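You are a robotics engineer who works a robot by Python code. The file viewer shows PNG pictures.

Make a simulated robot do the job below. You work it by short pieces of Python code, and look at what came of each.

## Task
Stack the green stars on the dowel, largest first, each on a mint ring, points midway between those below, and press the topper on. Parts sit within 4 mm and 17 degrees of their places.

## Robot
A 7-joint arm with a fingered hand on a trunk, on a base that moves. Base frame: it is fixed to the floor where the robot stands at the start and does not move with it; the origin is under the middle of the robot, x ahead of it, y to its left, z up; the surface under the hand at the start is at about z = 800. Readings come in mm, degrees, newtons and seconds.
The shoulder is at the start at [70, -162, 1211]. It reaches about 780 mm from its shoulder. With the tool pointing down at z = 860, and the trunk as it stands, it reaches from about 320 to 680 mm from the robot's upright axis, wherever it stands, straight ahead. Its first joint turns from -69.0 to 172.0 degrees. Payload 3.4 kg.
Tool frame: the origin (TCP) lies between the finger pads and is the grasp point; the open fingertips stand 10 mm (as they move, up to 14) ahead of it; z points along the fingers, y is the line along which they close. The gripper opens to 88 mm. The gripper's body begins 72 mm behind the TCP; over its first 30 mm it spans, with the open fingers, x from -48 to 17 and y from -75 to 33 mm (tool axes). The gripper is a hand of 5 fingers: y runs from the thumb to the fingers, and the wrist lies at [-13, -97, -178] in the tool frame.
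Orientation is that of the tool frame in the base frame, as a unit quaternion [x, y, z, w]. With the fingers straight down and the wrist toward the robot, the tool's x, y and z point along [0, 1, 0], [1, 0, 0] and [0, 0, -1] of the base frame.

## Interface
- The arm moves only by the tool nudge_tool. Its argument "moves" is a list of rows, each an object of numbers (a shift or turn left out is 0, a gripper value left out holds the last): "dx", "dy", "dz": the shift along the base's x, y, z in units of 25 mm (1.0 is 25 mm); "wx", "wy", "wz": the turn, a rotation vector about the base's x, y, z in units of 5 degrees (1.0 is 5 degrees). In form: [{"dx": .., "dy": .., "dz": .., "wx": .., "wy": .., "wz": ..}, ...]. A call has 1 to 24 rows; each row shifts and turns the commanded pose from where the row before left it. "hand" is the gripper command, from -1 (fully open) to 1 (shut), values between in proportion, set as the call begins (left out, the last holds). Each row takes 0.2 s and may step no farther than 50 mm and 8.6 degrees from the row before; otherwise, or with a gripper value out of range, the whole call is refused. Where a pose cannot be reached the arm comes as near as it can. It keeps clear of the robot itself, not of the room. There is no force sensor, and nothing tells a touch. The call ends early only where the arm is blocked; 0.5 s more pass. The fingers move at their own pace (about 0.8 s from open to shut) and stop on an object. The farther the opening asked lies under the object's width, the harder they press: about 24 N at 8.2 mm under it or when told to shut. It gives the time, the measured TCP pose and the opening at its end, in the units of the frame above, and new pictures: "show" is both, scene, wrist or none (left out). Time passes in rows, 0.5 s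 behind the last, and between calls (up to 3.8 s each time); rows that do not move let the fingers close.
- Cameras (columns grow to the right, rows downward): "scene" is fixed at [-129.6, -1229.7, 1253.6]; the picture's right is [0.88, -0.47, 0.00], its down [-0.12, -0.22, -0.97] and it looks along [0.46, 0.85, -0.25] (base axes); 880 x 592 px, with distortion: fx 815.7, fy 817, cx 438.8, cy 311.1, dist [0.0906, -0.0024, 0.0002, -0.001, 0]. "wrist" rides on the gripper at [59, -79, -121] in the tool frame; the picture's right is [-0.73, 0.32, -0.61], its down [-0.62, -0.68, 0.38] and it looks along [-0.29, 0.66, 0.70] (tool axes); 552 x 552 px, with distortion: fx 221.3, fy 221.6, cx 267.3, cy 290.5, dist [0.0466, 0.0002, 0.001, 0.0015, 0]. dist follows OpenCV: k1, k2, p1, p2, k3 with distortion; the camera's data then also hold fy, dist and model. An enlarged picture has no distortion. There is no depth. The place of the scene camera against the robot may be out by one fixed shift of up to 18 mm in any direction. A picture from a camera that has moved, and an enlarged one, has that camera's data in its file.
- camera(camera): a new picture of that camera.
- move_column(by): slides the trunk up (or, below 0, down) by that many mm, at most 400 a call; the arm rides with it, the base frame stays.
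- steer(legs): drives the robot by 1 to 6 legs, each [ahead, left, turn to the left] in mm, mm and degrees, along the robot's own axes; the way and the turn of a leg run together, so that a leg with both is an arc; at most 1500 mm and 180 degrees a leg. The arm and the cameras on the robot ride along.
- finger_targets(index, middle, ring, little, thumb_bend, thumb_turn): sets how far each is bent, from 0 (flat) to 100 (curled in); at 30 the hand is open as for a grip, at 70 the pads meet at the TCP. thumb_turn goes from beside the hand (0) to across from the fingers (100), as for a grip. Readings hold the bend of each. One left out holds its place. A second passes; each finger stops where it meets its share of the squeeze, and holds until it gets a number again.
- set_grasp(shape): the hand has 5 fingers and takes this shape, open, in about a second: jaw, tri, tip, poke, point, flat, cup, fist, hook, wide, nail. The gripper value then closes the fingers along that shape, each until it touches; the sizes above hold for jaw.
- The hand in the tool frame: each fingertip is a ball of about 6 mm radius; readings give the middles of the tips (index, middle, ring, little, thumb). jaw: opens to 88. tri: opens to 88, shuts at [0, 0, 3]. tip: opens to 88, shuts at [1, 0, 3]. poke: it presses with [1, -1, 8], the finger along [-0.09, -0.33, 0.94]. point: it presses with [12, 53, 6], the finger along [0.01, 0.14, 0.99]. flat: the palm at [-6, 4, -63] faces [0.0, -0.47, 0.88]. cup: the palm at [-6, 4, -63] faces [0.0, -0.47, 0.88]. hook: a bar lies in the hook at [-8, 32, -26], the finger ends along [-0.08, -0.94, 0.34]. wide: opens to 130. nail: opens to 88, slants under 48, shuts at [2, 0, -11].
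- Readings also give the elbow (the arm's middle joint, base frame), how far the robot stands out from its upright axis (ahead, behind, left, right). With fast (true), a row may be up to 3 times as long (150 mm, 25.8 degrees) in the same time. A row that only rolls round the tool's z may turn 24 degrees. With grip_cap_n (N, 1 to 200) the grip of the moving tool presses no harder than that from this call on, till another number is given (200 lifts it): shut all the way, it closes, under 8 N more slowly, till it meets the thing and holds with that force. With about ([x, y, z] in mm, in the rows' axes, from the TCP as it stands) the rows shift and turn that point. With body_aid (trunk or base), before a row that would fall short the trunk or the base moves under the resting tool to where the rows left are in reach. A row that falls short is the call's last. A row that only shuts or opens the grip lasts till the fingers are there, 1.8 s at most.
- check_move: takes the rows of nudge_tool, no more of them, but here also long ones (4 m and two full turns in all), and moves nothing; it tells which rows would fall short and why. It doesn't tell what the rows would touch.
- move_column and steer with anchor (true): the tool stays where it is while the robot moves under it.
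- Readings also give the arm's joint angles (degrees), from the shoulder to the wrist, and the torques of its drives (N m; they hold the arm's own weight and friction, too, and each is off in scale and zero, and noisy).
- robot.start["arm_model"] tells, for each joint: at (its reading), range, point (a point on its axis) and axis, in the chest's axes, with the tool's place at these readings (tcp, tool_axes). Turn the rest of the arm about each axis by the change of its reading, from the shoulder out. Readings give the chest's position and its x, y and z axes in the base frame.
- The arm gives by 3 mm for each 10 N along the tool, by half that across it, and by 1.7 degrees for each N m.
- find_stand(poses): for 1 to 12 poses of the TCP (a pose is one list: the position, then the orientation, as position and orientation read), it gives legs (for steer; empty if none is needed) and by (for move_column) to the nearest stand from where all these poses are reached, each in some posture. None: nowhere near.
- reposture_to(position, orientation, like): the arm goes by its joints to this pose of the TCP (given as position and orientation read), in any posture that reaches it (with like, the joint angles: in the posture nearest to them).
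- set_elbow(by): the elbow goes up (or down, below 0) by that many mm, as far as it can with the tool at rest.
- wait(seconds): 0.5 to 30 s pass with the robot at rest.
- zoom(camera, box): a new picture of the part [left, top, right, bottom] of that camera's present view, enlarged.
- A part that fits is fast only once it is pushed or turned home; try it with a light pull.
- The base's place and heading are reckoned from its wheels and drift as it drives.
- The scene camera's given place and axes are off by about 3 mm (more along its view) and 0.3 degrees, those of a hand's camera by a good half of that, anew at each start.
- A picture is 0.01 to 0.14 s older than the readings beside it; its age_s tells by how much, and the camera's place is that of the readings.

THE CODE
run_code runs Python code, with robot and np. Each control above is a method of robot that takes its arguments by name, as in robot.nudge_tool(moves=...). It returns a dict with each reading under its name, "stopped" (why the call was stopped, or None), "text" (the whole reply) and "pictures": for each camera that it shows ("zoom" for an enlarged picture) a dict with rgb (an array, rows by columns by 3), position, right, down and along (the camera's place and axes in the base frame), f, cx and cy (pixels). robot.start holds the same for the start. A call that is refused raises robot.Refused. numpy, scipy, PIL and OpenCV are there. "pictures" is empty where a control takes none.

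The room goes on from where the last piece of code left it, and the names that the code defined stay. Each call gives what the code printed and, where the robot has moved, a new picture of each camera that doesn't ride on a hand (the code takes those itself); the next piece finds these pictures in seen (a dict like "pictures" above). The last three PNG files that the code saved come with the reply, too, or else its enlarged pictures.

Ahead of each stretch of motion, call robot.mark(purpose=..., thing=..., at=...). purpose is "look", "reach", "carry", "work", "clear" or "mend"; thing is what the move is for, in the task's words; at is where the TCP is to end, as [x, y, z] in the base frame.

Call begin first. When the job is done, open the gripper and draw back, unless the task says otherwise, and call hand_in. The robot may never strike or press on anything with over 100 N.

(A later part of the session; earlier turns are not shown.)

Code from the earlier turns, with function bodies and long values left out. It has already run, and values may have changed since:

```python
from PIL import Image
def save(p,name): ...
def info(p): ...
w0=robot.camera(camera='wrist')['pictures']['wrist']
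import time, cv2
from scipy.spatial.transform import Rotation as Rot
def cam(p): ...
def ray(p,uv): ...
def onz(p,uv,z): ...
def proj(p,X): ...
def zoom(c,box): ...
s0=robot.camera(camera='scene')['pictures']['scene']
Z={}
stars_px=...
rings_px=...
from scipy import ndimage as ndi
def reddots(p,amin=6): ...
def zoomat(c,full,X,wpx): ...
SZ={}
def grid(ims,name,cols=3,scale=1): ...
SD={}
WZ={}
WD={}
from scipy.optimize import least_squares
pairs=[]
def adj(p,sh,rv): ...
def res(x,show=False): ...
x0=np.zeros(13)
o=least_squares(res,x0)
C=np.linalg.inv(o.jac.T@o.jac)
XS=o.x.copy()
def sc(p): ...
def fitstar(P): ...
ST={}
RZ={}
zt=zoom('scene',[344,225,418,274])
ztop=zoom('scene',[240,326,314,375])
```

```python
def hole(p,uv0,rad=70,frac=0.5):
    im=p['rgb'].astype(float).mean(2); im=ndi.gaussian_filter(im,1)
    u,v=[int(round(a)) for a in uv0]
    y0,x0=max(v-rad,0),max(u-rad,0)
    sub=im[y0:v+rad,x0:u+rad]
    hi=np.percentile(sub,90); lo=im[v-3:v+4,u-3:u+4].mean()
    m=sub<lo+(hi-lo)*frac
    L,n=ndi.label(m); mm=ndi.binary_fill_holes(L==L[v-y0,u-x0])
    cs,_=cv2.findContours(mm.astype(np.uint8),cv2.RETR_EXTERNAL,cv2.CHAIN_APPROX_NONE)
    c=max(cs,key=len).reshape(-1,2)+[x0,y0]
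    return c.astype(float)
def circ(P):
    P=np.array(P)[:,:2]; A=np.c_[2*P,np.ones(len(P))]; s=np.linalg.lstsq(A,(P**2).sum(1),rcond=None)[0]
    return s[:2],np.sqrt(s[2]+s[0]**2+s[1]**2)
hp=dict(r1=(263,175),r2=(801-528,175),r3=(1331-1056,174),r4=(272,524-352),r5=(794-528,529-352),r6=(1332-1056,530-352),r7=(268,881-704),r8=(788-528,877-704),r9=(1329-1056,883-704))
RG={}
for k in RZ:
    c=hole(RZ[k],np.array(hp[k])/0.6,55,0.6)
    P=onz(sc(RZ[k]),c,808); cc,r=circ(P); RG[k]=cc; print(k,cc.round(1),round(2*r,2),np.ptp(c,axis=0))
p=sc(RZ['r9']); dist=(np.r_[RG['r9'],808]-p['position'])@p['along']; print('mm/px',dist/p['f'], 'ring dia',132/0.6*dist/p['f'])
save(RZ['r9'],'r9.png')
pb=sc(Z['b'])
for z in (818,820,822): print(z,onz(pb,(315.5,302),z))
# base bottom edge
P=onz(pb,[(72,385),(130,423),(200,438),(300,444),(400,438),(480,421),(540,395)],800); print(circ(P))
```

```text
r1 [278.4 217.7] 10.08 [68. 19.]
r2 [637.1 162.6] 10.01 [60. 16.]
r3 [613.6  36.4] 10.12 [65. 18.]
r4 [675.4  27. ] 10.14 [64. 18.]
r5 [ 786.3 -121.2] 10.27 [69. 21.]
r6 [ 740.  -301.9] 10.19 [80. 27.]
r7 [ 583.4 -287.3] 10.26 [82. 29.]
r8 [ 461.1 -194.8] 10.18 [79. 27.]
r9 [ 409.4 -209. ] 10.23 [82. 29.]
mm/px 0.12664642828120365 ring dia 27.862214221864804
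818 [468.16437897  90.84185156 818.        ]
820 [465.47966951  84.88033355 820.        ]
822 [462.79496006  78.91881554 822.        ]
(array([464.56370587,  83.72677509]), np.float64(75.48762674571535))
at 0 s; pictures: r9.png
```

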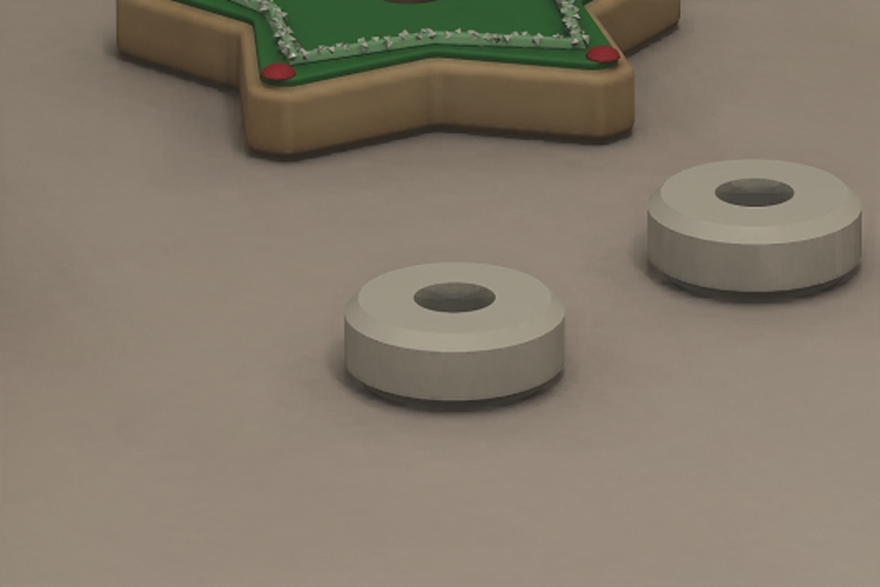

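```python
np.set_printoptions(suppress=True,linewidth=160)
S0=sc(s0)
def zat(p,uv,xy):
    c,v=ray(p,uv); v=v[0]; t=((np.array(xy)-c[:2])@v[:2])/(v[:2]@v[:2]); return c+v*t
print('dowel tip',zat(sc(zt),(436,143),(465,84)), zat(sc(zt),(437,177),(465,84)))
print('table corners',onz(S0,[(232,349),(540,317),(330,546),(705,400),(225,350),(312,551)],800).round())
print('tray',onz(S0,[(274,393),(362,380),(386,408),(290,423)],818).round())
print('board foot',onz(S0,[(670,497),(800,590)],800).round())
for k in RZ:
    c=hole(RZ[k],np.array(hp[k])/0.6,55,0.6)
    P=onz(sc(RZ[k]),c,808.6); RG[k]=circ(P)[0]
print({k:v.round(1) for k,v in RG.items()})
# rectified top views of the stars from the wrist camera
def ortho(p,c,z,half,res=0.25):
    g=np.arange(-half,half,res); Xg,Yg=np.meshgrid(c[0]+g,c[1]-g)
    uv=proj(p,np.c_[Xg.ravel(),Yg.ravel(),np.full(Xg.size,z)]).reshape(*Xg.shape,2).astype(np.float32)
    return cv2.remap(p['rgb'],uv[...,0],uv[...,1],cv2.INTER_LINEAR)
ims=[]
for k in 'BACF':
    im=ortho(adj(WZ[k],XS[7:10],XS[10:13]),ST[k][0],808,100).copy()
    for r in range(10,100,10): cv2.circle(im,(400,400),r*4,(255,255,0),1)
    ims.append(im)
grid(ims,'g.png',2)
ims=[]
for k in 'ADEGHI':
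    im=ortho(sc(SZ[k]),ST[k][0],808,80,0.3).copy()
    for r in range(10,100,10): cv2.circle(im,(267,267),int(r/0.3),(255,255,0),1)
    ims.append(im)
grid(ims,'g2.png',3)
```

```text
dowel tip [ 464.94490345   84.02480591 1030.7553386 ] [ 464.99790508   84.00094329 1025.63433174]
table corners [[ 242.  293.  800.]
 [ 906.  209.  800.]
 [ 147. -477.  800.]
 [ 834. -343.  800.]
 [ 228.  292.  800.]
 [ 127. -477.  800.]]
tray [[ 223.  -35.  818.]
 [ 369.  -44.  818.]
 [ 350. -179.  818.]
 [ 206. -167.  818.]]
board foot [[ 548. -565.  800.]
 [ 522. -764.  800.]]
{'r1': array([277.9, 215.8]), 'r2': array([636.1, 160.8]), 'r3': array([612.6,  34.8]), 'r4': array([674.3,  25.4]), 'r5': array([ 785.1, -122.7]), 'r6': array([ 738.8, -303.1]), 'r7': array([ 582.4, -288.6]), 'r8': array([ 460.3, -196.1]), 'r9': array([ 408.7, -210.3])}
at 0 s; pictures: g.png, g2.png
```

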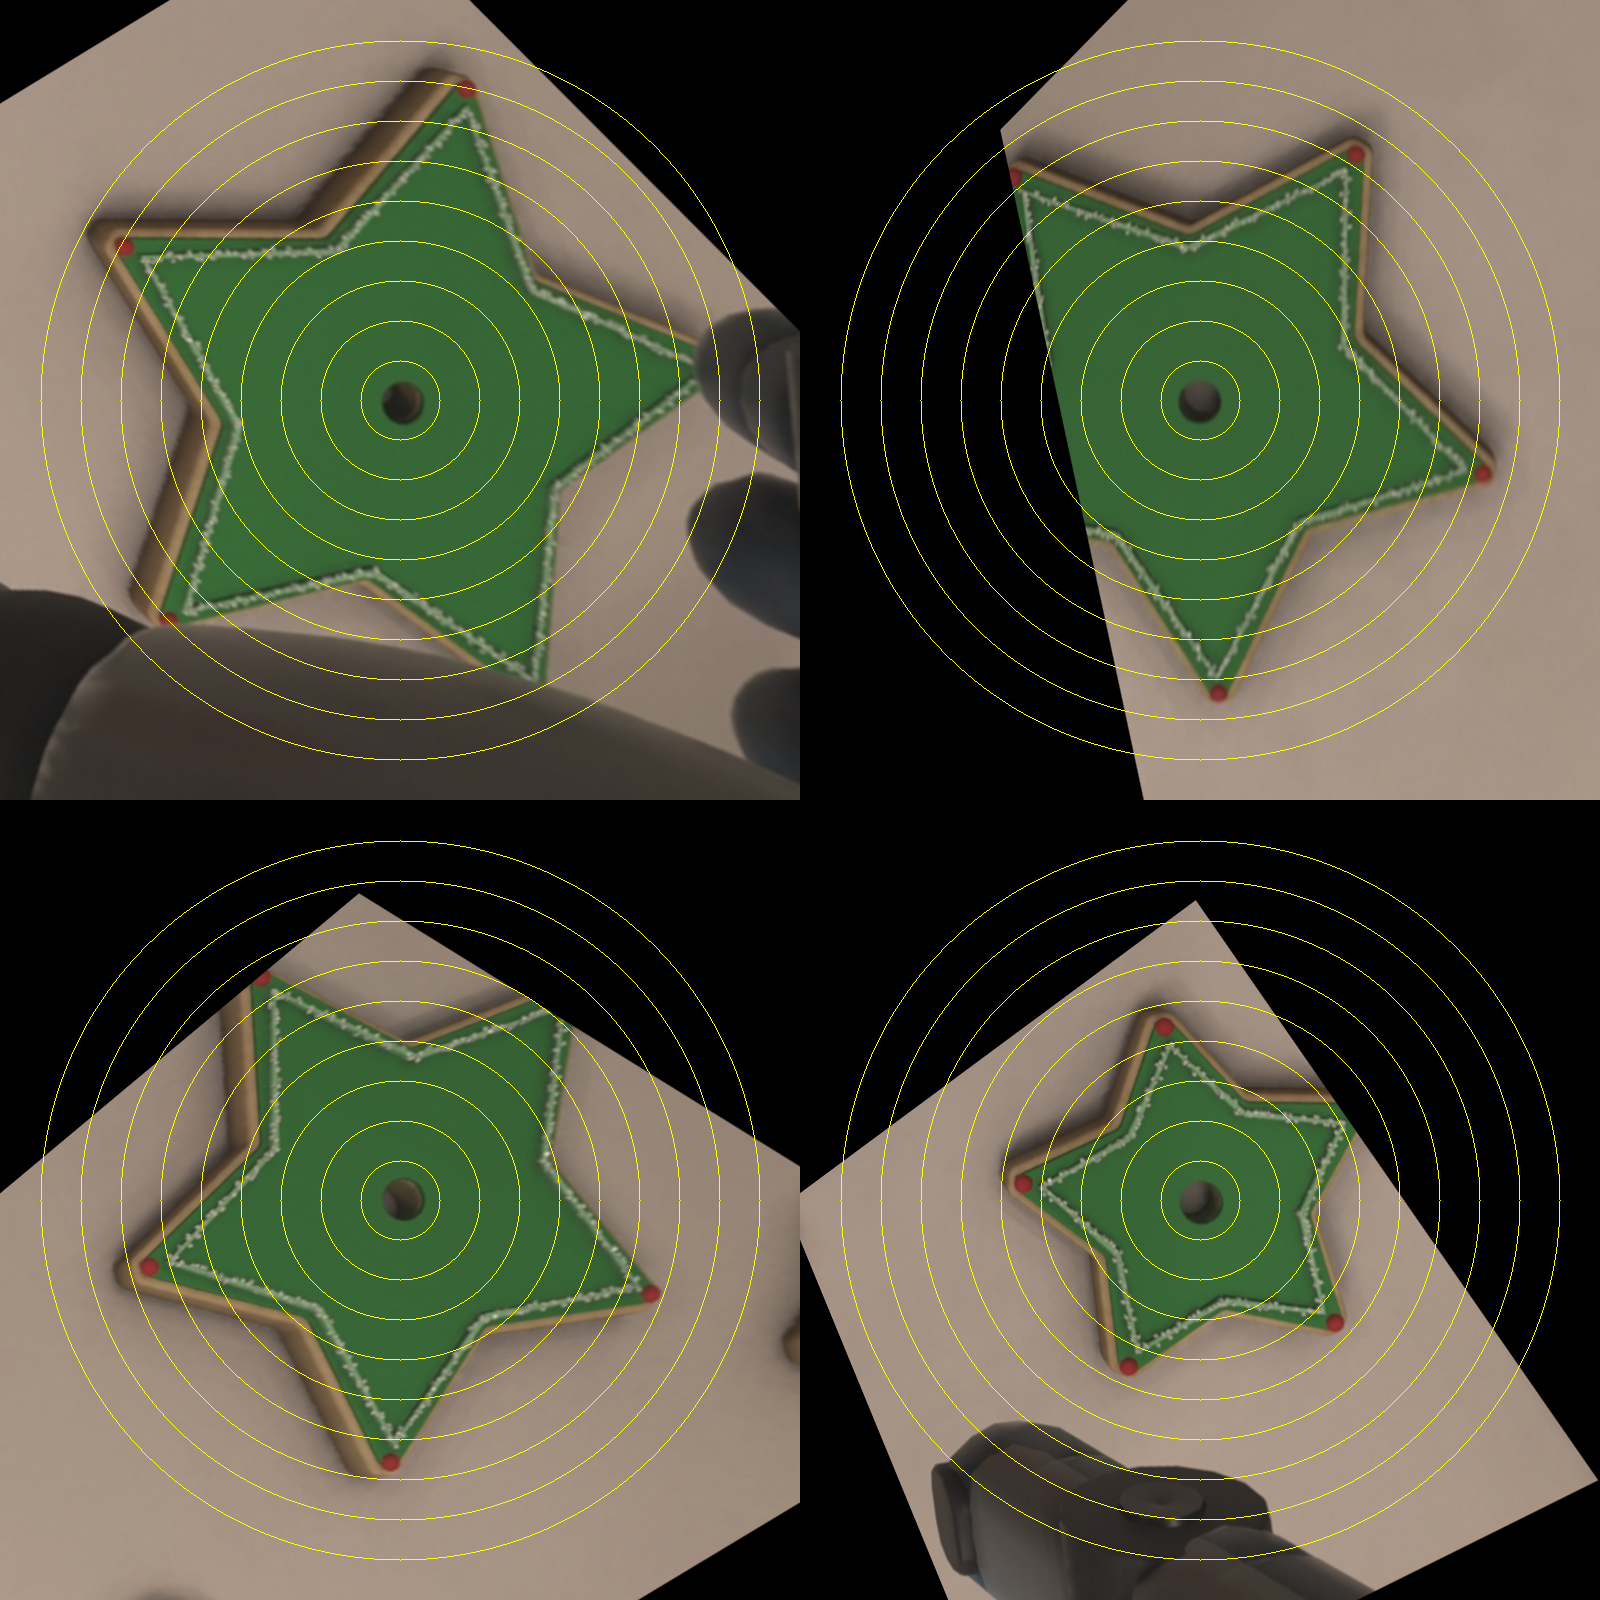

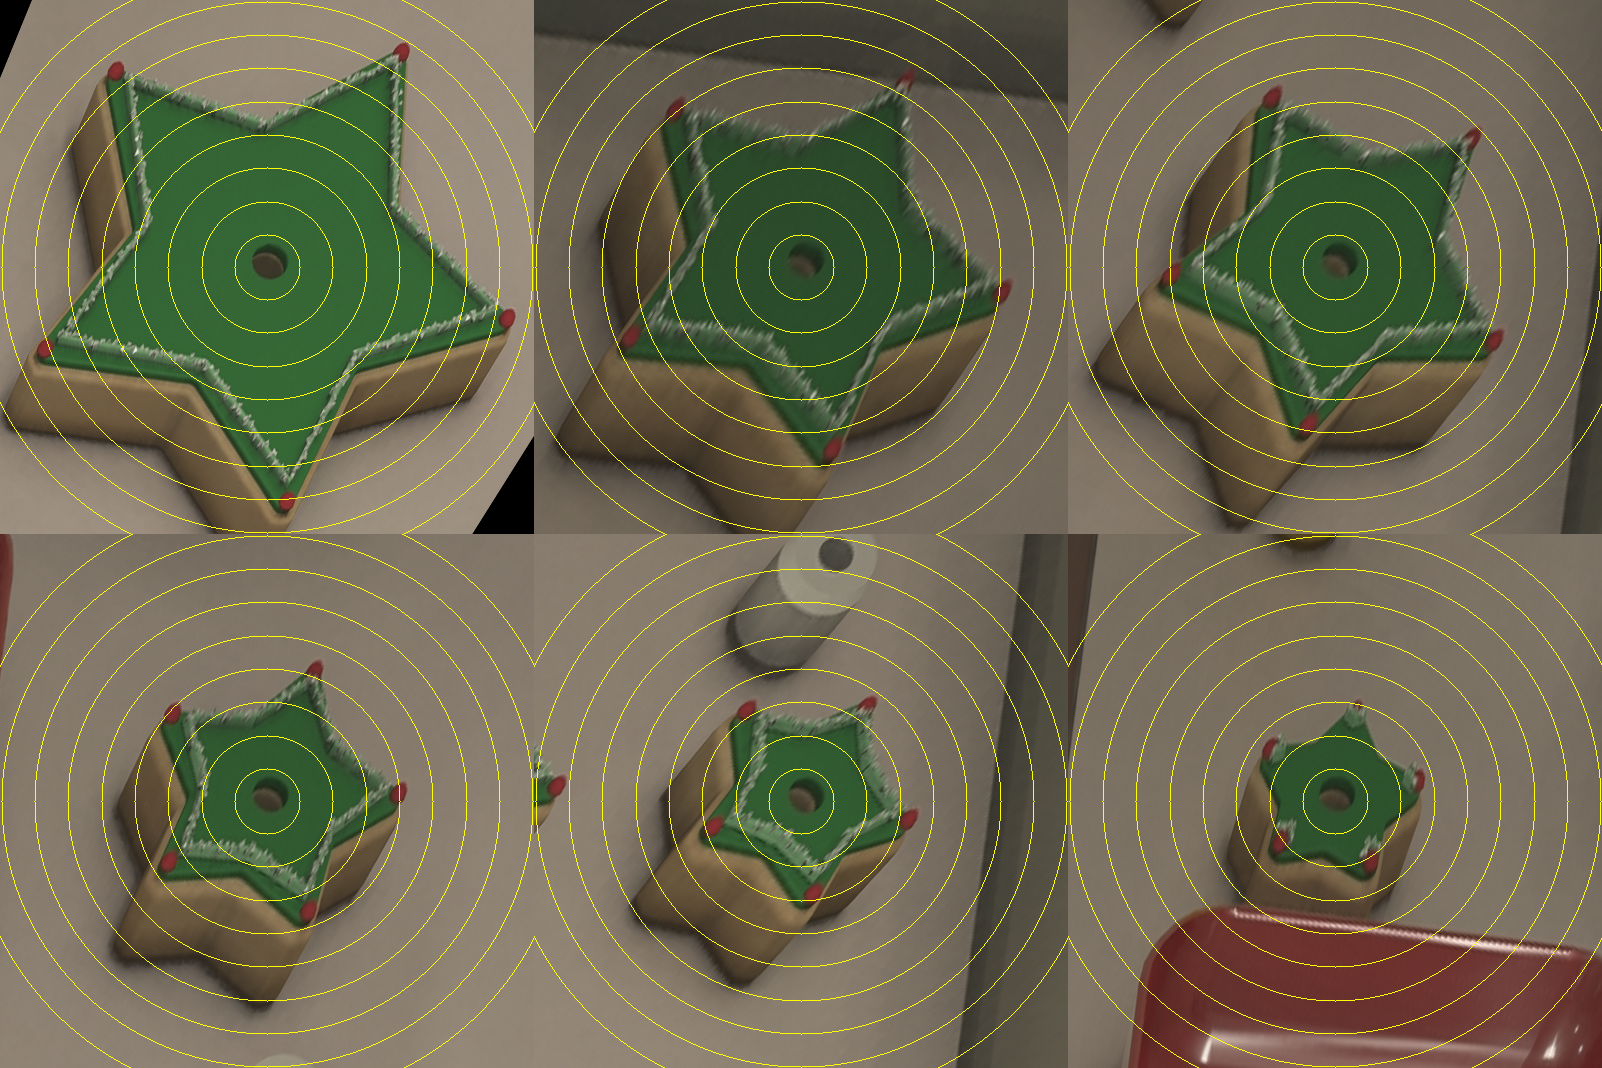

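```python
za=zoom('scene',[0,320,400,592]); 
im=np.clip((za['rgb']/255.)**0.6*255,0,255).astype(np.uint8); Image.fromarray(im).save('a.png')
zb=zoom('scene',[0,0,560,380]); 
im=np.clip((zb['rgb']/255.)**0.6*255,0,255).astype(np.uint8); Image.fromarray(im).save('b.png')
zc=zoom('scene',[390,130,570,280]); 
im=np.clip((zc['rgb']/255.)**0.6*255,0,255).astype(np.uint8); Image.fromarray(im).save('c.png')
def ony(p,uv,y):
    c,v=ray(p,uv); return c+v*((y-c[1])/v[:,1])[:,None]
print(ony(S0,[(75,255),(192,248),(60,85)],-90).round())
print(ony(S0,[(48,370),(78,378),(92,590)],-80).round())
for y in (200,230,260): print(ony(S0,[(262,440),(272,590),(290,560)],y).round())
```

```text
[[ -39.  -90. 1069.]
 [ 105.  -90. 1067.]
 [ -32.  -90. 1276.]]
[[-84. -80. 919.]
 [-51. -80. 903.]
 [-60. -80. 591.]]
[[265. 200. 642.]
 [271. 200. 325.]
 [309. 200. 379.]]
[[273. 230. 629.]
 [279. 230. 305.]
 [318. 230. 360.]]
[[281. 260. 616.]
 [287. 260. 286.]
 [327. 260. 342.]]
at 0 s; pictures: a.png, b.png, c.png
```

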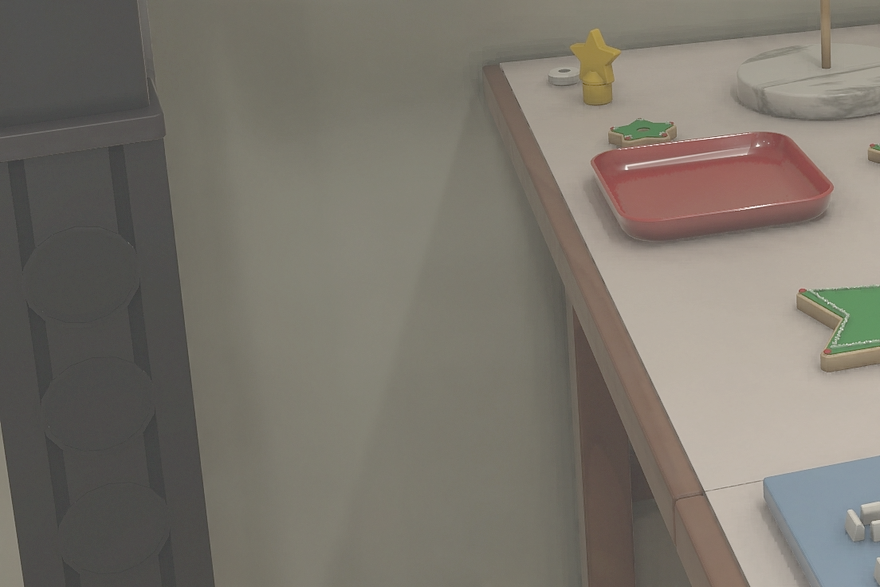

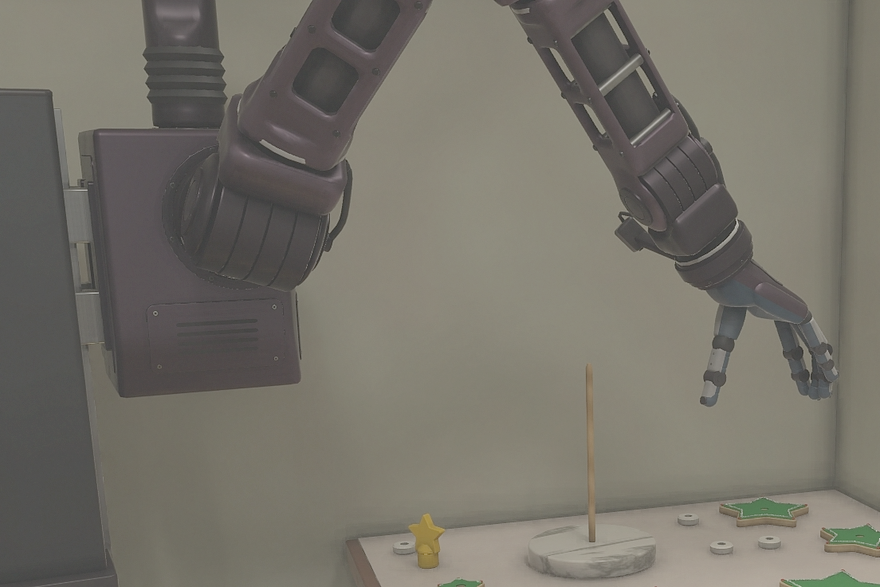

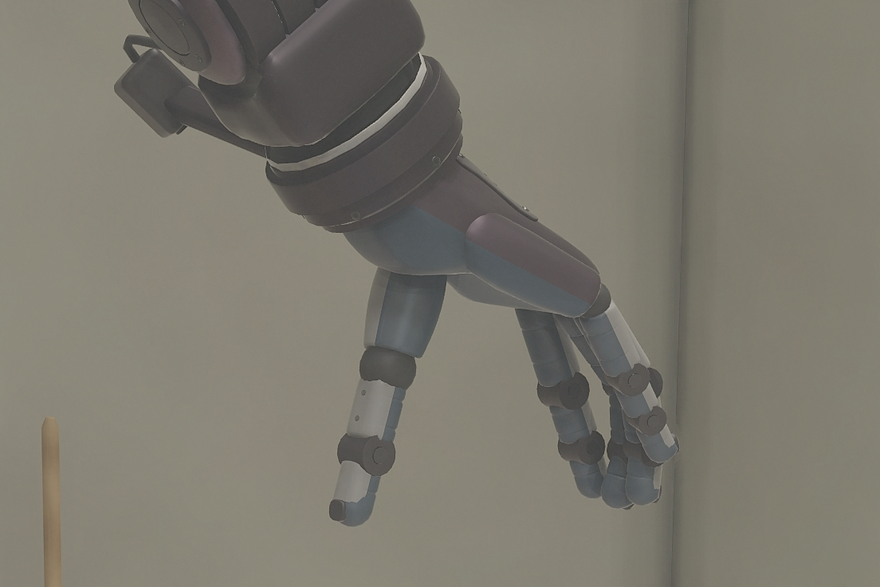

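```python
def Rtool(psi,t):
    return (Rot.from_euler('z',psi,degrees=True)*Rot.from_euler('x',t,degrees=True)).as_matrix()@np.array([[0,1,0],[1,0,0],[0,0,-1.]])
def pose(P,psi,t): return [float(a) for a in P]+Rot.from_matrix(Rtool(psi,t)).as_quat().tolist()
AM=robot.start['arm_model']
def fk(q):
    R=np.eye(3); T=np.zeros(3); pts=[]
    for i in range(7):
        a=np.array(AM['axis'][i]); a=a/np.linalg.norm(a); p=np.array(AM['point'][i])
        pts.append(R@p+T)
        M=Rot.from_rotvec(a*np.radians(q[i]-AM['at'][i])).as_matrix()
        T=T+R@(p-M@p); R=R@M
    return R@np.array(AM['tcp'])+T, R@np.array(AM['tool_axes']).T, pts
def tryit(f,**k):
    try: return f(**k)
    except robot.Refused as e: return {'text':'REFUSED '+str(e)}
far=[pose((741,143,806),-10,30),pose((778,-18,806),-25,30),pose((785,-123,806),-30,30),pose((661,-420,806),-55,30),pose((465,84,1060),0,30),pose((465,84,826),0,30),pose((320,-357,806),-30,30)]
print(tryit(robot.find_stand,poses=far)['text'])
near=[pose((287,36,806),30,30),pose((278,216,806),30,30)]
print(tryit(robot.find_stand,poses=far+near)['text'])
print(tryit(robot.find_stand,poses=[pose((850,200,806),-10,30)])['text'])
print(tryit(robot.find_stand,poses=[pose((950,200,806),-10,30)])['text'])
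print(tryit(robot.find_stand,poses=[pose((741,143,806),-10,30)])['text'])
```

```text
legs: [[75.0, -75.0, 0.0], [0.0, 0.0, 30.0]]
by: -100.0
legs: None
by: None
legs: None
by: None
legs: None
by: None
legs: [[75.0, 0.0, 0.0], [0.0, 0.0, 30.0]]
by: -200.0
at 0 s; pictures: scene
```

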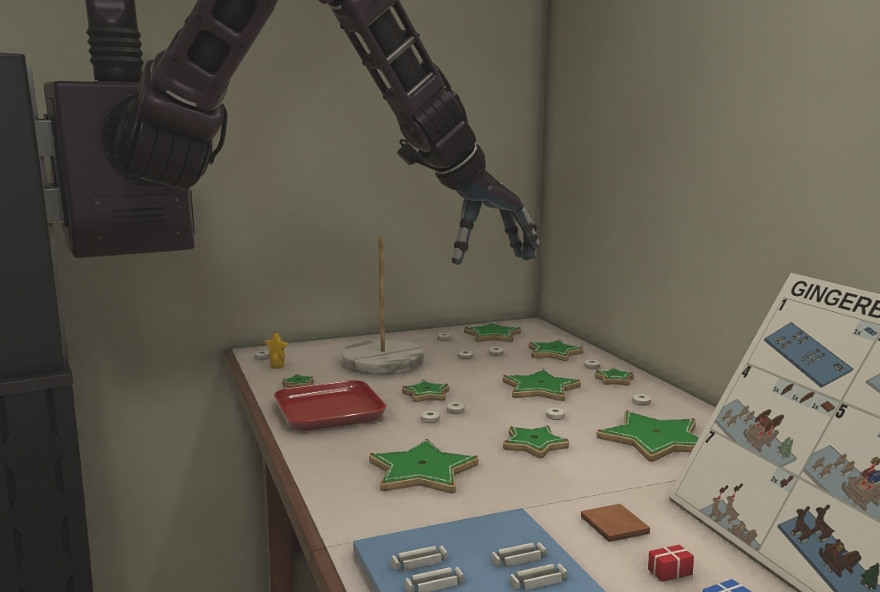

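```python
cur=robot.start
def row(P0,R0,P1,R1):
    d=(np.array(P1)-np.array(P0))/25; w=np.degrees(Rot.from_matrix(R1@R0.T).as_rotvec())/5
    return dict(dx=float(d[0]),dy=float(d[1]),dz=float(d[2]),wx=float(w[0]),wy=float(w[1]),wz=float(w[2]))
P0=np.array(cur['position']); R0=Rot.from_quat(cur['orientation']).as_matrix()
r=tryit(robot.check_move,moves=[row(P0,R0,(409,-210,806),Rtool(0,20))]); print(r)
r=tryit(robot.check_move,moves=[row(P0,R0,(465,84,1060),Rtool(10,20)),row((465,84,1060),Rtool(10,20),(465,84,826),Rtool(10,20))]); print(r['text'])
r=tryit(robot.check_move,moves=[row(P0,R0,(287,36,806),Rtool(30,20))]); print(r['text'])
r=tryit(robot.check_move,moves=[row(P0,R0,(278,216,806),Rtool(50,20))]); print(r['text'])
print(fk(cur['joint angles']))
```

```text
{'stopped': None, 'text': 'would fall short: row 1 (row 1: joint 1, 7 at its end (1 is at the shoulder); short by 58.0 mm and 4.0 degrees; another posture of the arm reaches the last pose; with body_aid the robot looks for a place from which the rows are in reach)\nfingertips at the last pose, as now bent (base frame): [[458.0, -204.0, 807.0], [459.0, -216.0, 801.0], [459.0, -231.0, 799.0], [457.0, -248.0, 810.0], [359.0, -209.0, 806.0]]', 'would fall short': 'row 1 (row 1: joint 1, 7 at its end (1 is at the shoulder); short by 58.0 mm and 4.0 degrees; another posture of the arm reaches the last pose; with body_aid the robot looks for a place from which the rows are in reach)', 'fingertips at the last pose, as now bent (base frame)': [[458.0, -204.0, 807.0], [459.0, -216.0, 801.0], [459.0, -231.0, 799.0], [457.0, -248.0, 810.0], [359.0, -209.0, 806.0]], 'pictures': {}}
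would fall short: row 1, 2 (row 1: joint 1, 2 at its end (1 is at the shoulder); short by 75.0 mm and 4.0 degrees; another posture of the arm reaches the last pose; with body_aid the robot looks for a place from which the rows are in reach)
fingertips at the last pose, as now bent (base frame): [[512.0, 99.0, 827.0], [515.0, 86.0, 821.0], [518.0, 72.0, 819.0], [519.0, 55.0, 830.0], [416.0, 77.0, 826.0]]
would fall short: row 1 (row 1: joint 1, 2 at its end (1 is at the shoulder); short by 179.0 mm and 14.0 degrees; another posture of the arm reaches the last pose; with body_aid the robot looks for a place from which the rows are in reach)
fingertips at the last pose, as now bent (base frame): [[327.0, 66.0, 807.0], [334.0, 56.0, 801.0], [341.0, 43.0, 799.0], [348.0, 27.0, 810.0], [243.0, 12.0, 806.0]]
would fall short: row 1 (row 1: joint 1, 2 at its end (1 is at the shoulder); short by 312.0 mm and 27.0 degrees; another posture of the arm reaches the last pose; with body_aid the robot looks for a place from which the rows are in reach)
fingertips at the last pose, as now bent (base frame): [[305.0, 258.0, 807.0], [316.0, 251.0, 801.0], [327.0, 241.0, 799.0], [339.0, 229.0, 810.0], [245.0, 179.0, 806.0]]
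(array([ 446.78651479, -312.19062585, -144.96257623]), array([[ 0.00021697,  1.00000009,  0.0001981 ],
       [ 1.00000221, -0.00021684, -0.00218661],
       [-0.00218661,  0.00019708, -1.00000209]]), [array([ 69.6, -92.7,   0.2]), array([  69.6, -159.3,    0.3]), array([  93.5911437 , -212.53973104,   72.27357892]), array([ 174.46949281, -342.73021261,  227.40897512]), array([ 243.96856501, -348.41483244,  173.20617019]), array([ 349.87260554, -324.3626889 ,   32.81814153]), array([ 382.97695176, -324.5176015 ,  -11.0787634 ])])
at 0 s; pictures: scene
```

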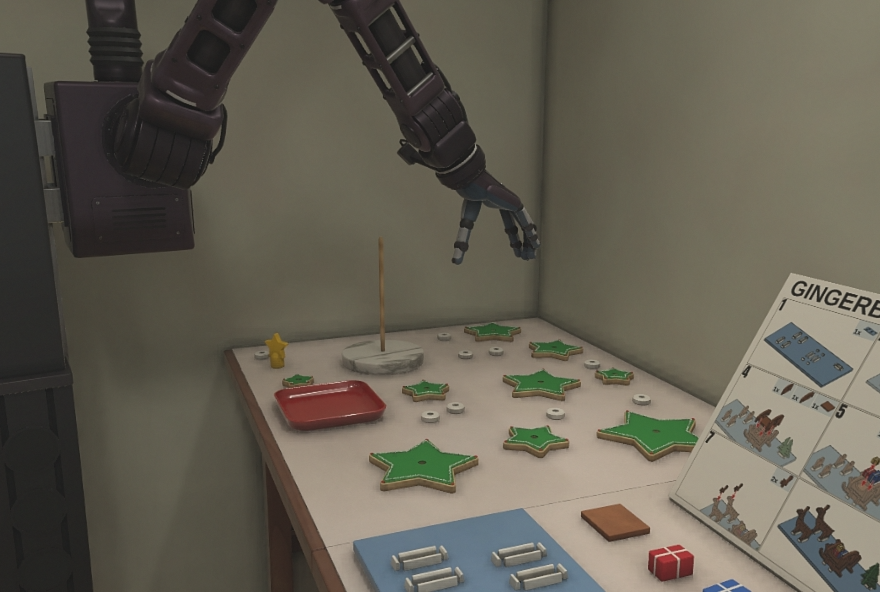

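```python
AX=np.array(AM['axis']); AX/=np.linalg.norm(AX,axis=1,keepdims=True); PT=np.array(AM['point']); AT=np.array(AM['at']); LIM=np.array(AM['range'])
SH=PT[1]; WR=PT[5]; TCP0=np.array(AM['tcp']); RT0=Rot.from_matrix(np.array(AM['tool_axes']).T).as_matrix()
Wt=RT0.T@(WR-TCP0); print('wrist in tool',Wt, [round(AX[i]@AX[i+1],4) for i in range(6)])
def rotm(a,th):
    th=np.asarray(th,float); K=np.array([[0,-a[2],a[1]],[a[2],0,-a[0]],[-a[1],a[0],0]])
    return np.eye(3)+np.sin(th)[...,None,None]*K+(1-np.cos(th))[...,None,None]*(K@K)
def ang(a,u,v):
    u=u-(u@a)[...,None]*a; v=v-(v@a)[...,None]*a
    return np.arctan2(np.cross(u,v)@a,(u*v).sum(-1))
def dec3(R,a,b,c,br):
    # R=Ra Rb Rc
    t=R@c; A=a@c-(a@b)*(b@c); B=a@np.cross(b,c); C=t@a-(a@b)*(b@c)
    th2=np.arctan2(B,A)+br*np.arccos(np.clip(C/np.hypot(A,B),-1,1))
    R2=rotm(b,th2); th1=ang(a,R2@c,t); R1=rotm(a,th1)
    R3=np.swapaxes(R1@R2,-1,-2)@R
    th3=ang(c,np.broadcast_to(b,t.shape),R3@b)
    return np.stack([th1,th2,th3],-1)
q4s=np.linspace(2,144,600); W4=PT[3]+rotm(AX[3],np.radians(q4s-AT[3]))@(WR-PT[3]); D4=np.linalg.norm(W4-SH,axis=1)
i4=D4.argmax(); print('max wrist dist',D4.max(),q4s[i4],D4.min())
SW=np.radians(np.arange(-180,180,4.))
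def wrap(q,lo): return (q-lo)%360+lo
def ik(P,R,b1=None):
    # P,R in chest frame -> list of solutions
    Wc=P+R@Wt; d=np.linalg.norm(Wc-SH)
    if d>D4.max() or d<D4.min(): return np.zeros((0,7)),np.zeros((0,3)),Wc
    q4=np.interp(-d,-D4[i4:],q4s[i4:]); R4=rotm(AX[3],np.radians(q4-AT[3]))
    w=PT[3]+R4@(WR-PT[3])-SH; w/=np.linalg.norm(w); n=(Wc-SH)/d
    ax=np.cross(w,n); Ra=rotm(ax/np.linalg.norm(ax),np.arccos(np.clip(w@n,-1,1)))
    R123=rotm(n,SW)@Ra; E=SH+R123@(PT[3]-SH)
    R567=np.swapaxes(R123@R4,-1,-2)@R@RT0.T
    Q=[];EE=[]
    for b in ((1,-1) if b1 is None else (b1,)):
        a=np.degrees(dec3(R123,AX[0],AX[1],AX[2],b))+AT[:3]
        for bb in (1,-1):
            c=np.degrees(dec3(R567,AX[4],AX[5],AX[6],bb))+AT[4:]
            q=np.c_[a,np.full(len(a),q4),c]; q=wrap(q,LIM.mean(1)-180)
            ok=((q>=LIM[:,0])&(q<=LIM[:,1])).all(1); Q.append(q[ok]); EE.append(E[ok])
    return np.vstack(Q),np.vstack(EE),Wc
def tochest(st,P,R):
    M=Rot.from_euler('z',st[2],degrees=True).as_matrix(); o=np.array([st[0],st[1],st[3]])
    return M.T@(np.array(P,float)-o),M.T@R,M,o
def margin(Q): return np.minimum(Q-LIM[:,0],LIM[:,1]-Q)
st=(75,-30,30,1080)
for P,psi in [((465,84,1060),10),((465,84,826),10),((287,36,806),60),((741,143,806),10),((320,-357,806),-40),((661,-420,806),-40)]:
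    p,R,M,o_=tochest(st,P,Rtool(psi,20)); Q,E,Wc=ik(p,R)
    print(P,psi,len(Q),'W',(M@Wc+o_).round())
    for q,e in list(zip(Q,E))[::3]: print('   ',q.round(),(M@e+o_).round())
print(fk(Q[0])[0],p)
```

```text
. 132.  56. 140.  87. -65. 116.] [ 421. -259. 1275.]
    [-41. 128.  73. 140.  85. -76. 115.] [ 454. -257. 1235.]
    [ 167.   38. -142.  140.  -91.   49.  -63.] [ 371. -247. 1323.]
    [ 157.   46. -129.  140.  -93.   61.  -64.] [ 409. -257. 1288.]
    [ 144.   51. -113.  140.  -95.   72.  -64.] [ 443. -258. 1249.]
    [ 170.   35. -145.  140.   90.  -45.  117.] [ 358. -241. 1334.]
    [ 161.   43. -134.  140.   88.  -57.  117.] [ 396. -255. 1301.]
    [ 149.   49. -119.  140.   86.  -69.  116.] [ 432. -259. 1262.]
    [ 133.   53. -101.  140.   84.  -80.  115.] [ 464. -254. 1220.]
(465, 84, 826) 10 0 W [382.  -4. 989.]
(287, 36, 806) 60 0 W [301. -84. 969.]
(741, 143, 806) 10 104 W [658.  55. 969.]
    [ 54. -17.  45.  73. 160.  73. 171.] [400.  58. 920.]
    [ 60. -21.  57.  73. 153.  70. 164.] [398.  77. 944.]
    [ 94. -22. 122.  73. 124.  44. 130.] [ 426.   95. 1084.]
    [ 99. -18. 134.  73. 119.  38. 124.] [ 437.   81. 1108.]
    [104. -13. 145.  73. 115.  31. 118.] [ 450.   63. 1129.]
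    [ 100.   32. -136.   73. -111.   23.  -86.] [ 524. -122. 1109.]
    [  94.   36. -123.   73. -115.   30.  -93.] [ 525. -140. 1085.]
    [  87.   39. -108.   73. -119.   37.  -99.] [ 524. -153. 1057.]
    [  79.   40.  -93.   73. -123.   43. -105.] [ 520. -160. 1028.]
    [  70.   39.  -78.   73. -128.   50. -111.] [ 513. -162.  999.]
    [  62.   37.  -63.   73. -134.   55. -117.] [ 504. -158.  971.]
    [  56.   33.  -49.   73. -139.   61. -124.] [ 493. -148.  944.]
    [  51.   29.  -36.   73. -146.   65. -131.] [ 481. -133.  921.]
    [  47.   23.  -24.   73. -152.   69. -138.] [ 468. -114.  902.]
    [  45.   17.  -14.   73. -159.   72. -145.] [455. -91. 888.]
    [ 48.  -9.  27.  73.  -8. -76.   4.] [410.  18. 892.]
    [ 51. -14.  38.  73. -15. -74.  -4.] [403.  43. 907.]
    [ 56. -19.  49.  73. -22. -72. -12.] [399.  65. 928.]
    [ 62. -23.  61.  73. -29. -68. -19.] [398.  82. 952.]
    [ 96. -21. 126.  73. -58. -42. -52.] [ 429.   91. 1092.]
    [101. -16. 138.  73. -62. -35. -58.] [ 442.   76. 1116.]
    [ 103.   28. -145.   73.   70.  -18.   99.] [ 521. -108. 1123.]
    [  98.   33. -132.   73.   68.  -25.   92.] [ 524. -128. 1101.]
    [  92.   37. -118.   73.   64.  -32.   85.] [ 525. -145. 1076.]
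    [  84.   39. -103.   73.   60.  -39.   79.] [ 523. -156. 1048.]
    [ 76.  40. -88.  73.  55. -45.  73.] [ 518. -161. 1019.]
    [ 67.  39. -73.  73.  50. -52.  67.] [ 510. -161.  989.]
    [ 60.  36. -58.  73.  44. -57.  60.] [ 501. -155.  961.]
    [ 54.  32. -45.  73.  39. -62.  54.] [ 489. -144.  936.]
    [ 49.  27. -32.  73.  32. -67.  47.] [ 477. -127.  914.]
    [ 46.  21. -21.  73.  26. -70.  40.] [ 464. -106.  897.]
    [ 44.  15. -10.  73.  19. -73.  32.] [450. -82. 885.]
    [ 44.   8.   0.  73.  12. -75.  25.] [438. -56. 879.]
    [ 44.   2.  10.  73.   4. -76.  17.] [426. -28. 879.]
    [ 46.  -5.  20.  73.  -3. -76.   9.] [416.  -0. 885.]
(320, -357, 806) -40 36 W [ 199. -350.  969.]
    [   1.  114. -126.  142.  116.   79.   24.] [ 344. -396. 1183.]
    [  19.  120. -136.  142.  116.   69.   19.] [ 297. -404. 1206.]
    [  31.  128. -140.  142.  117.   58.   13.] [ 246. -408. 1221.]
    [  41.  136. -141.  142.  119.   48.    6.] [ 193. -407. 1225.]
    [  50.  144. -141.  142.  125.   38.   -3.] [ 141. -400. 1220.]
    [  14.  118. -133.  142.  -64.  -72. -159.] [ 313. -402. 1199.]
    [  27.  126. -139.  142.  -63.  -62. -165.] [ 264. -407. 1217.]
    [  38.  134. -141.  142.  -62.  -51. -172.] [ 211. -408. 1225.]
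    [ -58.  -12.   82.  142. -116.   64. -156.] [ -28. -230.  913.]
    [ -47.  -13.   90.  142. -116.   75. -162.] [  -1. -211.  872.]
    [-61. -12.  79. 142.  63. -61.  26.] [ -34. -237.  928.]
    [-51. -13.  87. 142.  64. -72.  20.] [ -11. -217.  885.]
(661, -420, 806) -40 191 W [ 540. -413.  969.]
    [-63. 136. -55.  90. 124.  43.  93.] [ 496. -238. 1159.]
    [-54. 131. -53.  90. 123.  35.  84.] [ 478. -266. 1177.]
    [-44. 127. -52.  90. 123.  28.  75.] [ 456. -295. 1188.]
    [-33. 122. -52.  90. 127.  20.  62.] [ 433. -324. 1191.]
    [-20. 117. -54.  90. 141.  13.  40.] [ 407. -352. 1187.]
    [   8.  110.  -65.   90. -156.   11.  -38.] [ 365. -392. 1163.]
    [  31.  107.  -78.   90. -133.   16.  -70.] [ 341. -410. 1140.]
    [  58.  107.  -94.   90. -125.   24.  -86.] [ 320. -423. 1112.]
    [  84.  108. -109.   90. -123.   31.  -97.] [ 303. -431. 1080.]
    [ 104.  112. -120.   90. -123.   39. -106.] [ 289. -432. 1044.]
    [ 121.  116. -126.   90. -126.   46. -114.] [ 281. -428. 1008.]
    [ 134.  121. -128.   90. -129.   54. -121.] [ 278. -417.  972.]
    [ 145.  126. -128.   90. -133.   61. -128.] [ 280. -401.  938.]
    [ 155.  130. -127.   90. -137.   67. -135.] [ 287. -380.  907.]
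    [ 164.  135. -125.   90. -143.   73. -143.] [ 299. -356.  881.]
    [-60. 134. -55.  90. -56. -40. -90.] [ 490. -247. 1166.]
    [-51. 130. -52.  90. -57. -33. -98.] [ 471. -276. 1182.]
    [ -41.  125.  -51.   90.  -56.  -25. -109.] [ 449. -305. 1190.]
    [ -29.  120.  -52.   90.  -50.  -18. -124.] [ 424. -334. 1191.]
    [ -16.  115.  -55.   90.  -30.  -12. -152.] [ 399. -361. 1184.]
    [  8. 110. -65.  90.  24. -11. 142.] [ 365. -392. 1163.]
    [ 31. 107. -78.  90.  47. -16. 110.] [ 341. -410. 1140.]
    [ 58. 107. -94.  90.  55. -24.  94.] [ 320. -423. 1112.]
    [  84.  108. -109.   90.   57.  -31.   83.] [ 303. -431. 1080.]
    [ 104.  112. -120.   90.   57.  -39.   74.] [ 289. -432. 1044.]
    [ 121.  116. -126.   90.   54.  -46.   66.] [ 281. -428. 1008.]
    [ 134.  121. -128.   90.   51.  -54.   59.] [ 278. -417.  972.]
    [ 145.  126. -128.   90.   47.  -61.   52.] [ 280. -401.  938.]
    [ 155.  130. -127.   90.   43.  -67.   45.] [ 287. -380.  907.]
    [ 164.  135. -125.   90.   37.  -73.   37.] [ 299. -356.  881.]
    [ 68.  27. 100.  90. 150.  79. 134.] [ 507. -153.  977.]
    [ 77.  28. 105.  90. 144.  74. 126.] [ 517. -156. 1013.]
    [ 85.  31. 110.  90. 138.  68. 119.] [ 522. -164. 1050.]
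    [ 94.  34. 115.  90. 133.  62. 112.] [ 522. -178. 1085.]
    [102.  37. 119.  90. 129.  55. 105.] [ 516. -198. 1117.]
    [111.  41. 122.  90. 126.  48.  97.] [ 506. -221. 1144.]
    [120.  46. 125.  90. 124.  40.  90.] [ 490. -247. 1166.]
    [129.  50. 128.  90. 123.  33.  82.] [ 471. -276. 1182.]
    [139.  55. 129.  90. 124.  25.  71.] [ 449. -305. 1190.]
    [151.  60. 128.  90. 130.  18.  56.] [ 424. -334. 1191.]
    [165.  65. 125.  90. 150.  12.  28.] [ 399. -361. 1184.]
    [ -59.   64.   54.   90. -126.   46. -114.] [ 281. -428. 1008.]
    [ -46.   59.   52.   90. -129.   54. -121.] [ 278. -417.  972.]
    [ -35.   54.   52.   90. -133.   61. -128.] [ 280. -401.  938.]
    [ -25.   50.   53.   90. -137.   67. -135.] [ 287. -380.  907.]
    [ -16.   45.   55.   90. -143.   73. -143.] [ 299. -356.  881.]
    [  -7.   41.   58.   90. -148.   78. -150.] [ 316. -329.  862.]
    [ 68.  27. 100.  90. -30. -79. -46.] [ 507. -153.  977.]
    [ 77.  28. 105.  90. -36. -74. -54.] [ 517. -156. 1013.]
    [ 85.  31. 110.  90. -42. -68. -61.] [ 522. -164. 1050.]
    [ 94.  34. 115.  90. -47. -62. -68.] [ 522. -178. 1085.]
    [102.  37. 119.  90. -51. -55. -75.] [ 516. -198. 1117.]
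    [111.  41. 122.  90. -54. -48. -83.] [ 506. -221. 1144.]
    [120.  46. 125.  90. -56. -40. -90.] [ 490. -247. 1166.]
    [129.  50. 128.  90. -57. -33. -98.] [ 471. -276. 1182.]
    [ 139.   55.  129.   90.  -56.  -25. -109.] [ 449. -305. 1190.]
    [ 151.   60.  128.   90.  -50.  -18. -124.] [ 424. -334. 1191.]
    [ 165.   65.  125.   90.  -30.  -12. -152.] [ 399. -361. 1184.]
    [-59.  64.  54.  90.  54. -46.  66.] [ 281. -428. 1008.]
    [-46.  59.  52.  90.  51. -54.  59.] [ 278. -417.  972.]
    [-35.  54.  52.  90.  47. -61.  52.] [ 280. -401.  938.]
    [-25.  50.  53.  90.  43. -67.  45.] [ 287. -380.  907.]
    [-16.  45.  55.  90.  37. -73.  37.] [ 299. -356.  881.]
    [ -7.  41.  58.  90.  32. -78.  30.] [ 316. -329.  862.]
[ 312.43080664 -630.74370744 -273.95322109] [ 312.49088662 -630.74990748 -274.        ]
at 0 s; pictures: none, as the robot has not moved
```

```python
print(D4.max(),D4.min())
DW=np.array([465.,84.]); DTOP=1031
def segd(A,B,C,D,n=9):
    t=np.linspace(0,1,n)[:,None,None]; X=A+(B-A)*t
    u=D-C; s=np.clip(((X-C)@u)/(u@u),0,1)
    return np.linalg.norm(X-(C+s[...,None]*u),axis=-1).min(0)
J7=RT0.T@AX[6]
def evalpose(st,P,psi,t,dowel=True,ret=False):
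    Rw=Rtool(psi,t); p,R,M,o_=tochest(st,P,Rw); Q,E,Wc=ik(p,R)
    ok=(Q[:,1]<80)&(Q[:,2]<10)&(Q[:,4]>-20)&(Q[:,4]<150)&(Q[:,6]>-30) if len(Q) else np.zeros(0,bool)
    if not ok.any(): return (-99,None,None) if ret else -99
    Q=Q[ok];E=E[ok]
    m=margin(Q); m[:,3]=np.minimum((144-Q[:,3])*2,Q[:,3]-25); m=np.c_[m,85-Q[:,1]].min(1)
    Ew=E@M.T+o_; Ww=M@Wc+o_; Sw=M@SH+o_
    C=np.r_[DW,820];D=np.r_[DW,DTOP]
    cl=[Ew[:,2]-60-830]
    cl.append(segd(Ew,np.broadcast_to(Ww,Ew.shape),C,D)-52); cl.append(segd(Ew,np.broadcast_to(Sw,Ew.shape),C,D)-58)
    # chest box
    X=E+(Wc-E)*np.linspace(0,1,6)[:,None,None]
    cl.append((np.linalg.norm(np.maximum(np.abs(X-[33,0,-40])-[73,90,105],0),axis=-1).min(0)-48))
    if dowel:
        P=np.array(P,float)
        c2=min(segd(Ww[None],(Ww+Rw@J7*85)[None],C,D)[0]-48,segd((P+Rw@[59,-79,-121])[None],(P+Rw@[59,-79,-121])[None],C,D)[0]-30)
        cl.append(np.full(len(Q),c2))
    s=np.minimum(m,np.min(cl,0)*0.6)
    i=s.argmax()
    return (s[i],Q[i],Ew[i]) if ret else s[i]
TOP=np.array([287.,150.])
def evalstand(st,verbose=False,keys=None):
    out={}
    for k in 'BACDEFGHI':
        ys=[y for y in (ST[k][2]-18+72*np.arange(-3,3)) if -100<y<130]
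        v=[evalpose(st,(*ST[k][0],806),y,18) for y in ys]; out[k]=(max(v),ys[int(np.argmax(v))])
    for k,c in list(RG.items())+[('top',TOP)]:
        ys=np.arange(-60,121,20); v=[evalpose(st,(*c,806 if k!='top' else 840),y,20) for y in ys]; out[k]=(max(v),ys[int(np.argmax(v))])
    ys=np.arange(-36,127,18); v=np.array([min(evalpose(st,(*DW,z),y,20,False) for z in (826,940,1055)) for y in ys])
    v2=np.minimum(v[:-2],v[2:]); out['dow']=(v2.max(),ys[v2.argmax()])
    return out
t0=time.time(); res_={}
for x in (40,80):
  for y in (-80,0):
    for h in (0,15,30):
      for z in (1020,1090,1160):
        e=evalstand((x,y,h,z)); res_[(x,y,h,z)]=e
print(time.time()-t0)
ks=list(e); print(' '*20,' '.join(f'{k:>4}' for k in ks))
for s_,e in res_.items(): print(f'{str(s_):20}',' '.join(f'{e[k][0]:4.0f}' for k in ks))
```

```text
572.817768937958 234.8625245576078
13.644084692001343
                        B    A    C    D    E    F    G    H    I   r1   r2   r3   r4   r5   r6   r7   r8   r9  top  dow
(40, -80, 0, 1020)     28  -99   40  -99  -99   14   37   17    6   11   10   37   31    2   34   30   27   18   23   31
(40, -80, 0, 1090)     32  -99   44  -99  -99   22   39    8   17   12    6   37   29  -99   33   30   29   22   23   29
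(40, -80, 0, 1160)     30    4   36  -99  -99   29   41  -99   33   14  -99   34   25  -99   22   35   32   29   25   33
(40, -80, 15, 1020)    17  -99   25  -99    7  -99   18   31  -99   27   32   44   43   33   27   16   14    8   38   26
(40, -80, 15, 1090)    24  -99   29  -99  -99  -99   23   34  -99   28   31   47   46   27   30   23   22   18   38   32
(40, -80, 15, 1160)    31  -99   34  -99  -99    6   29   23   18   28   26   47   41   13   34   30   30   29   38   35
(40, -80, 30, 1020)   -99  -99   16   21   24  -99  -99   21  -99   30   44   31   32   27   17  -99  -99  -99   22   24
(40, -80, 30, 1090)   -99  -99   22   14   21  -99   12   24  -99   30   45   33   35   32   24  -99  -99  -99   26   26
(40, -80, 30, 1160)     8  -99   28  -99   17  -99   28   29    4   34   36   37   40   34   31   11   10  -99   39   29
(40, 0, 0, 1020)       25  -99   36  -99  -99   14   25   18  -99   25   27   42   42   12   32   21   16   15   34   29
(40, 0, 0, 1090)       22  -99   40  -99  -99   20   27    8  -99   26   25   45   42   -1   25   27   22   21   37   29
(40, 0, 0, 1160)       27  -99   29  -99  -99   25   31  -99   19   27   21   38   37  -99   11   33   29   29   38   33
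(40, 0, 15, 1020)      17  -99   19   20   21  -99   14   33  -99   32   42   37   41   34   24   13  -99  -99   24   20
(40, 0, 15, 1090)      22  -99   24   13   21  -99   20   33  -99   35   42   39   43   31   30   19  -99  -99   24   28
(40, 0, 15, 1160)      22  -99   30  -99    3    0   25   21    5   38   32   43   44   19   31   30   24    5   33   32
(40, 0, 30, 1020)     -99  -99  -99   21   26  -99  -99   15  -99   14   38   20   23   23   15  -99  -99  -99   11   12
(40, 0, 30, 1090)     -99  -99   16   24   21  -99  -99   22  -99   24   42   25   27   29   22  -99  -99  -99   18   16
(40, 0, 30, 1160)      16  -99   25   27   28  -99    8   30  -99   34   43   31   34   32   30    9  -99  -99   24   15
(80, -80, 0, 1020)     23  -99   40  -99   -8   13   33   29  -99    8   16   41   37   32   40   25   22   17   20   27
(80, -80, 0, 1090)     28  -99   43  -99  -99   22   35   33    5   10   14   40   36   26   42   27   24   19   21   33
(80, -80, 0, 1160)     35  -99   46  -99  -99   29   38   23   24   13   10   38   32   11   39   32   29   27   23   35
(80, -80, 15, 1020)    12  -99   21   12   26  -99   15   26  -99   24   39   43   44   41   23   12   13    8   30   28
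(80, -80, 15, 1090)    23  -99   26   -1   19  -99   22   30  -99   25   37   47   47   39   28   23   22  -99   34   31
(80, -80, 15, 1160)    29  -99   32  -99   13    0   28   36    9   26   33   50   48   36   34   29   28   25   35   31
(80, -80, 30, 1020)   -99  -99    1   25   32  -99  -99   19  -99   26   42   28   32   24   13  -99  -99  -99   20   18
(80, -80, 30, 1090)   -99  -99   22   21   35  -99  -99   20  -99   23   46   30   34   29   19  -99  -99  -99   20   24
(80, -80, 30, 1160)     6  -99   28   22   28  -99   30   24  -99   29   47   35   38   35   30    6  -99  -99   30   26
(80, 0, 0, 1020)       22  -99   34    9   21  -99   21   33  -99   22   31   44   43   35   35   18   15    9   24   24
(80, 0, 0, 1090)       28  -99   35    0   17   17   24   35  -99   24   30   46   45   31   39   24   21   19   26   30
(80, 0, 0, 1160)       25  -99   39  -99   -8   25   29   23    8   26   27   49   44   18   34   30   29   29   36   36
(80, 0, 15, 1020)       8  -99   16   21   31  -99   14   28  -99   23   43   37   39   34   21    8  -99  -99   19   19
(80, 0, 15, 1090)      18  -99   22   24   24  -99   20   31  -99   27   46   39   40   37   27    3  -99  -99   23   22
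(80, 0, 15, 1160)      28  -99   28   23   24    3   25   35  -99   32   47   43   45   37   34   26   14  -99   24   30
(80, 0, 30, 1020)     -99  -99  -99   39   24  -99  -99   11  -99    6   36   17   22   19   10  -99  -99  -99    3   10
(80, 0, 30, 1090)     -99  -99    7   33   30  -99  -99   18  -99   15   38   24   25   26   11  -99  -99  -99    5   10
(80, 0, 30, 1160)     -99  -99   18   23   30  -99  -99   26  -99   27   42   31   32   33   24    5  -99  -99   20   12
at 0 s; pictures: none, as the robot has not moved
```

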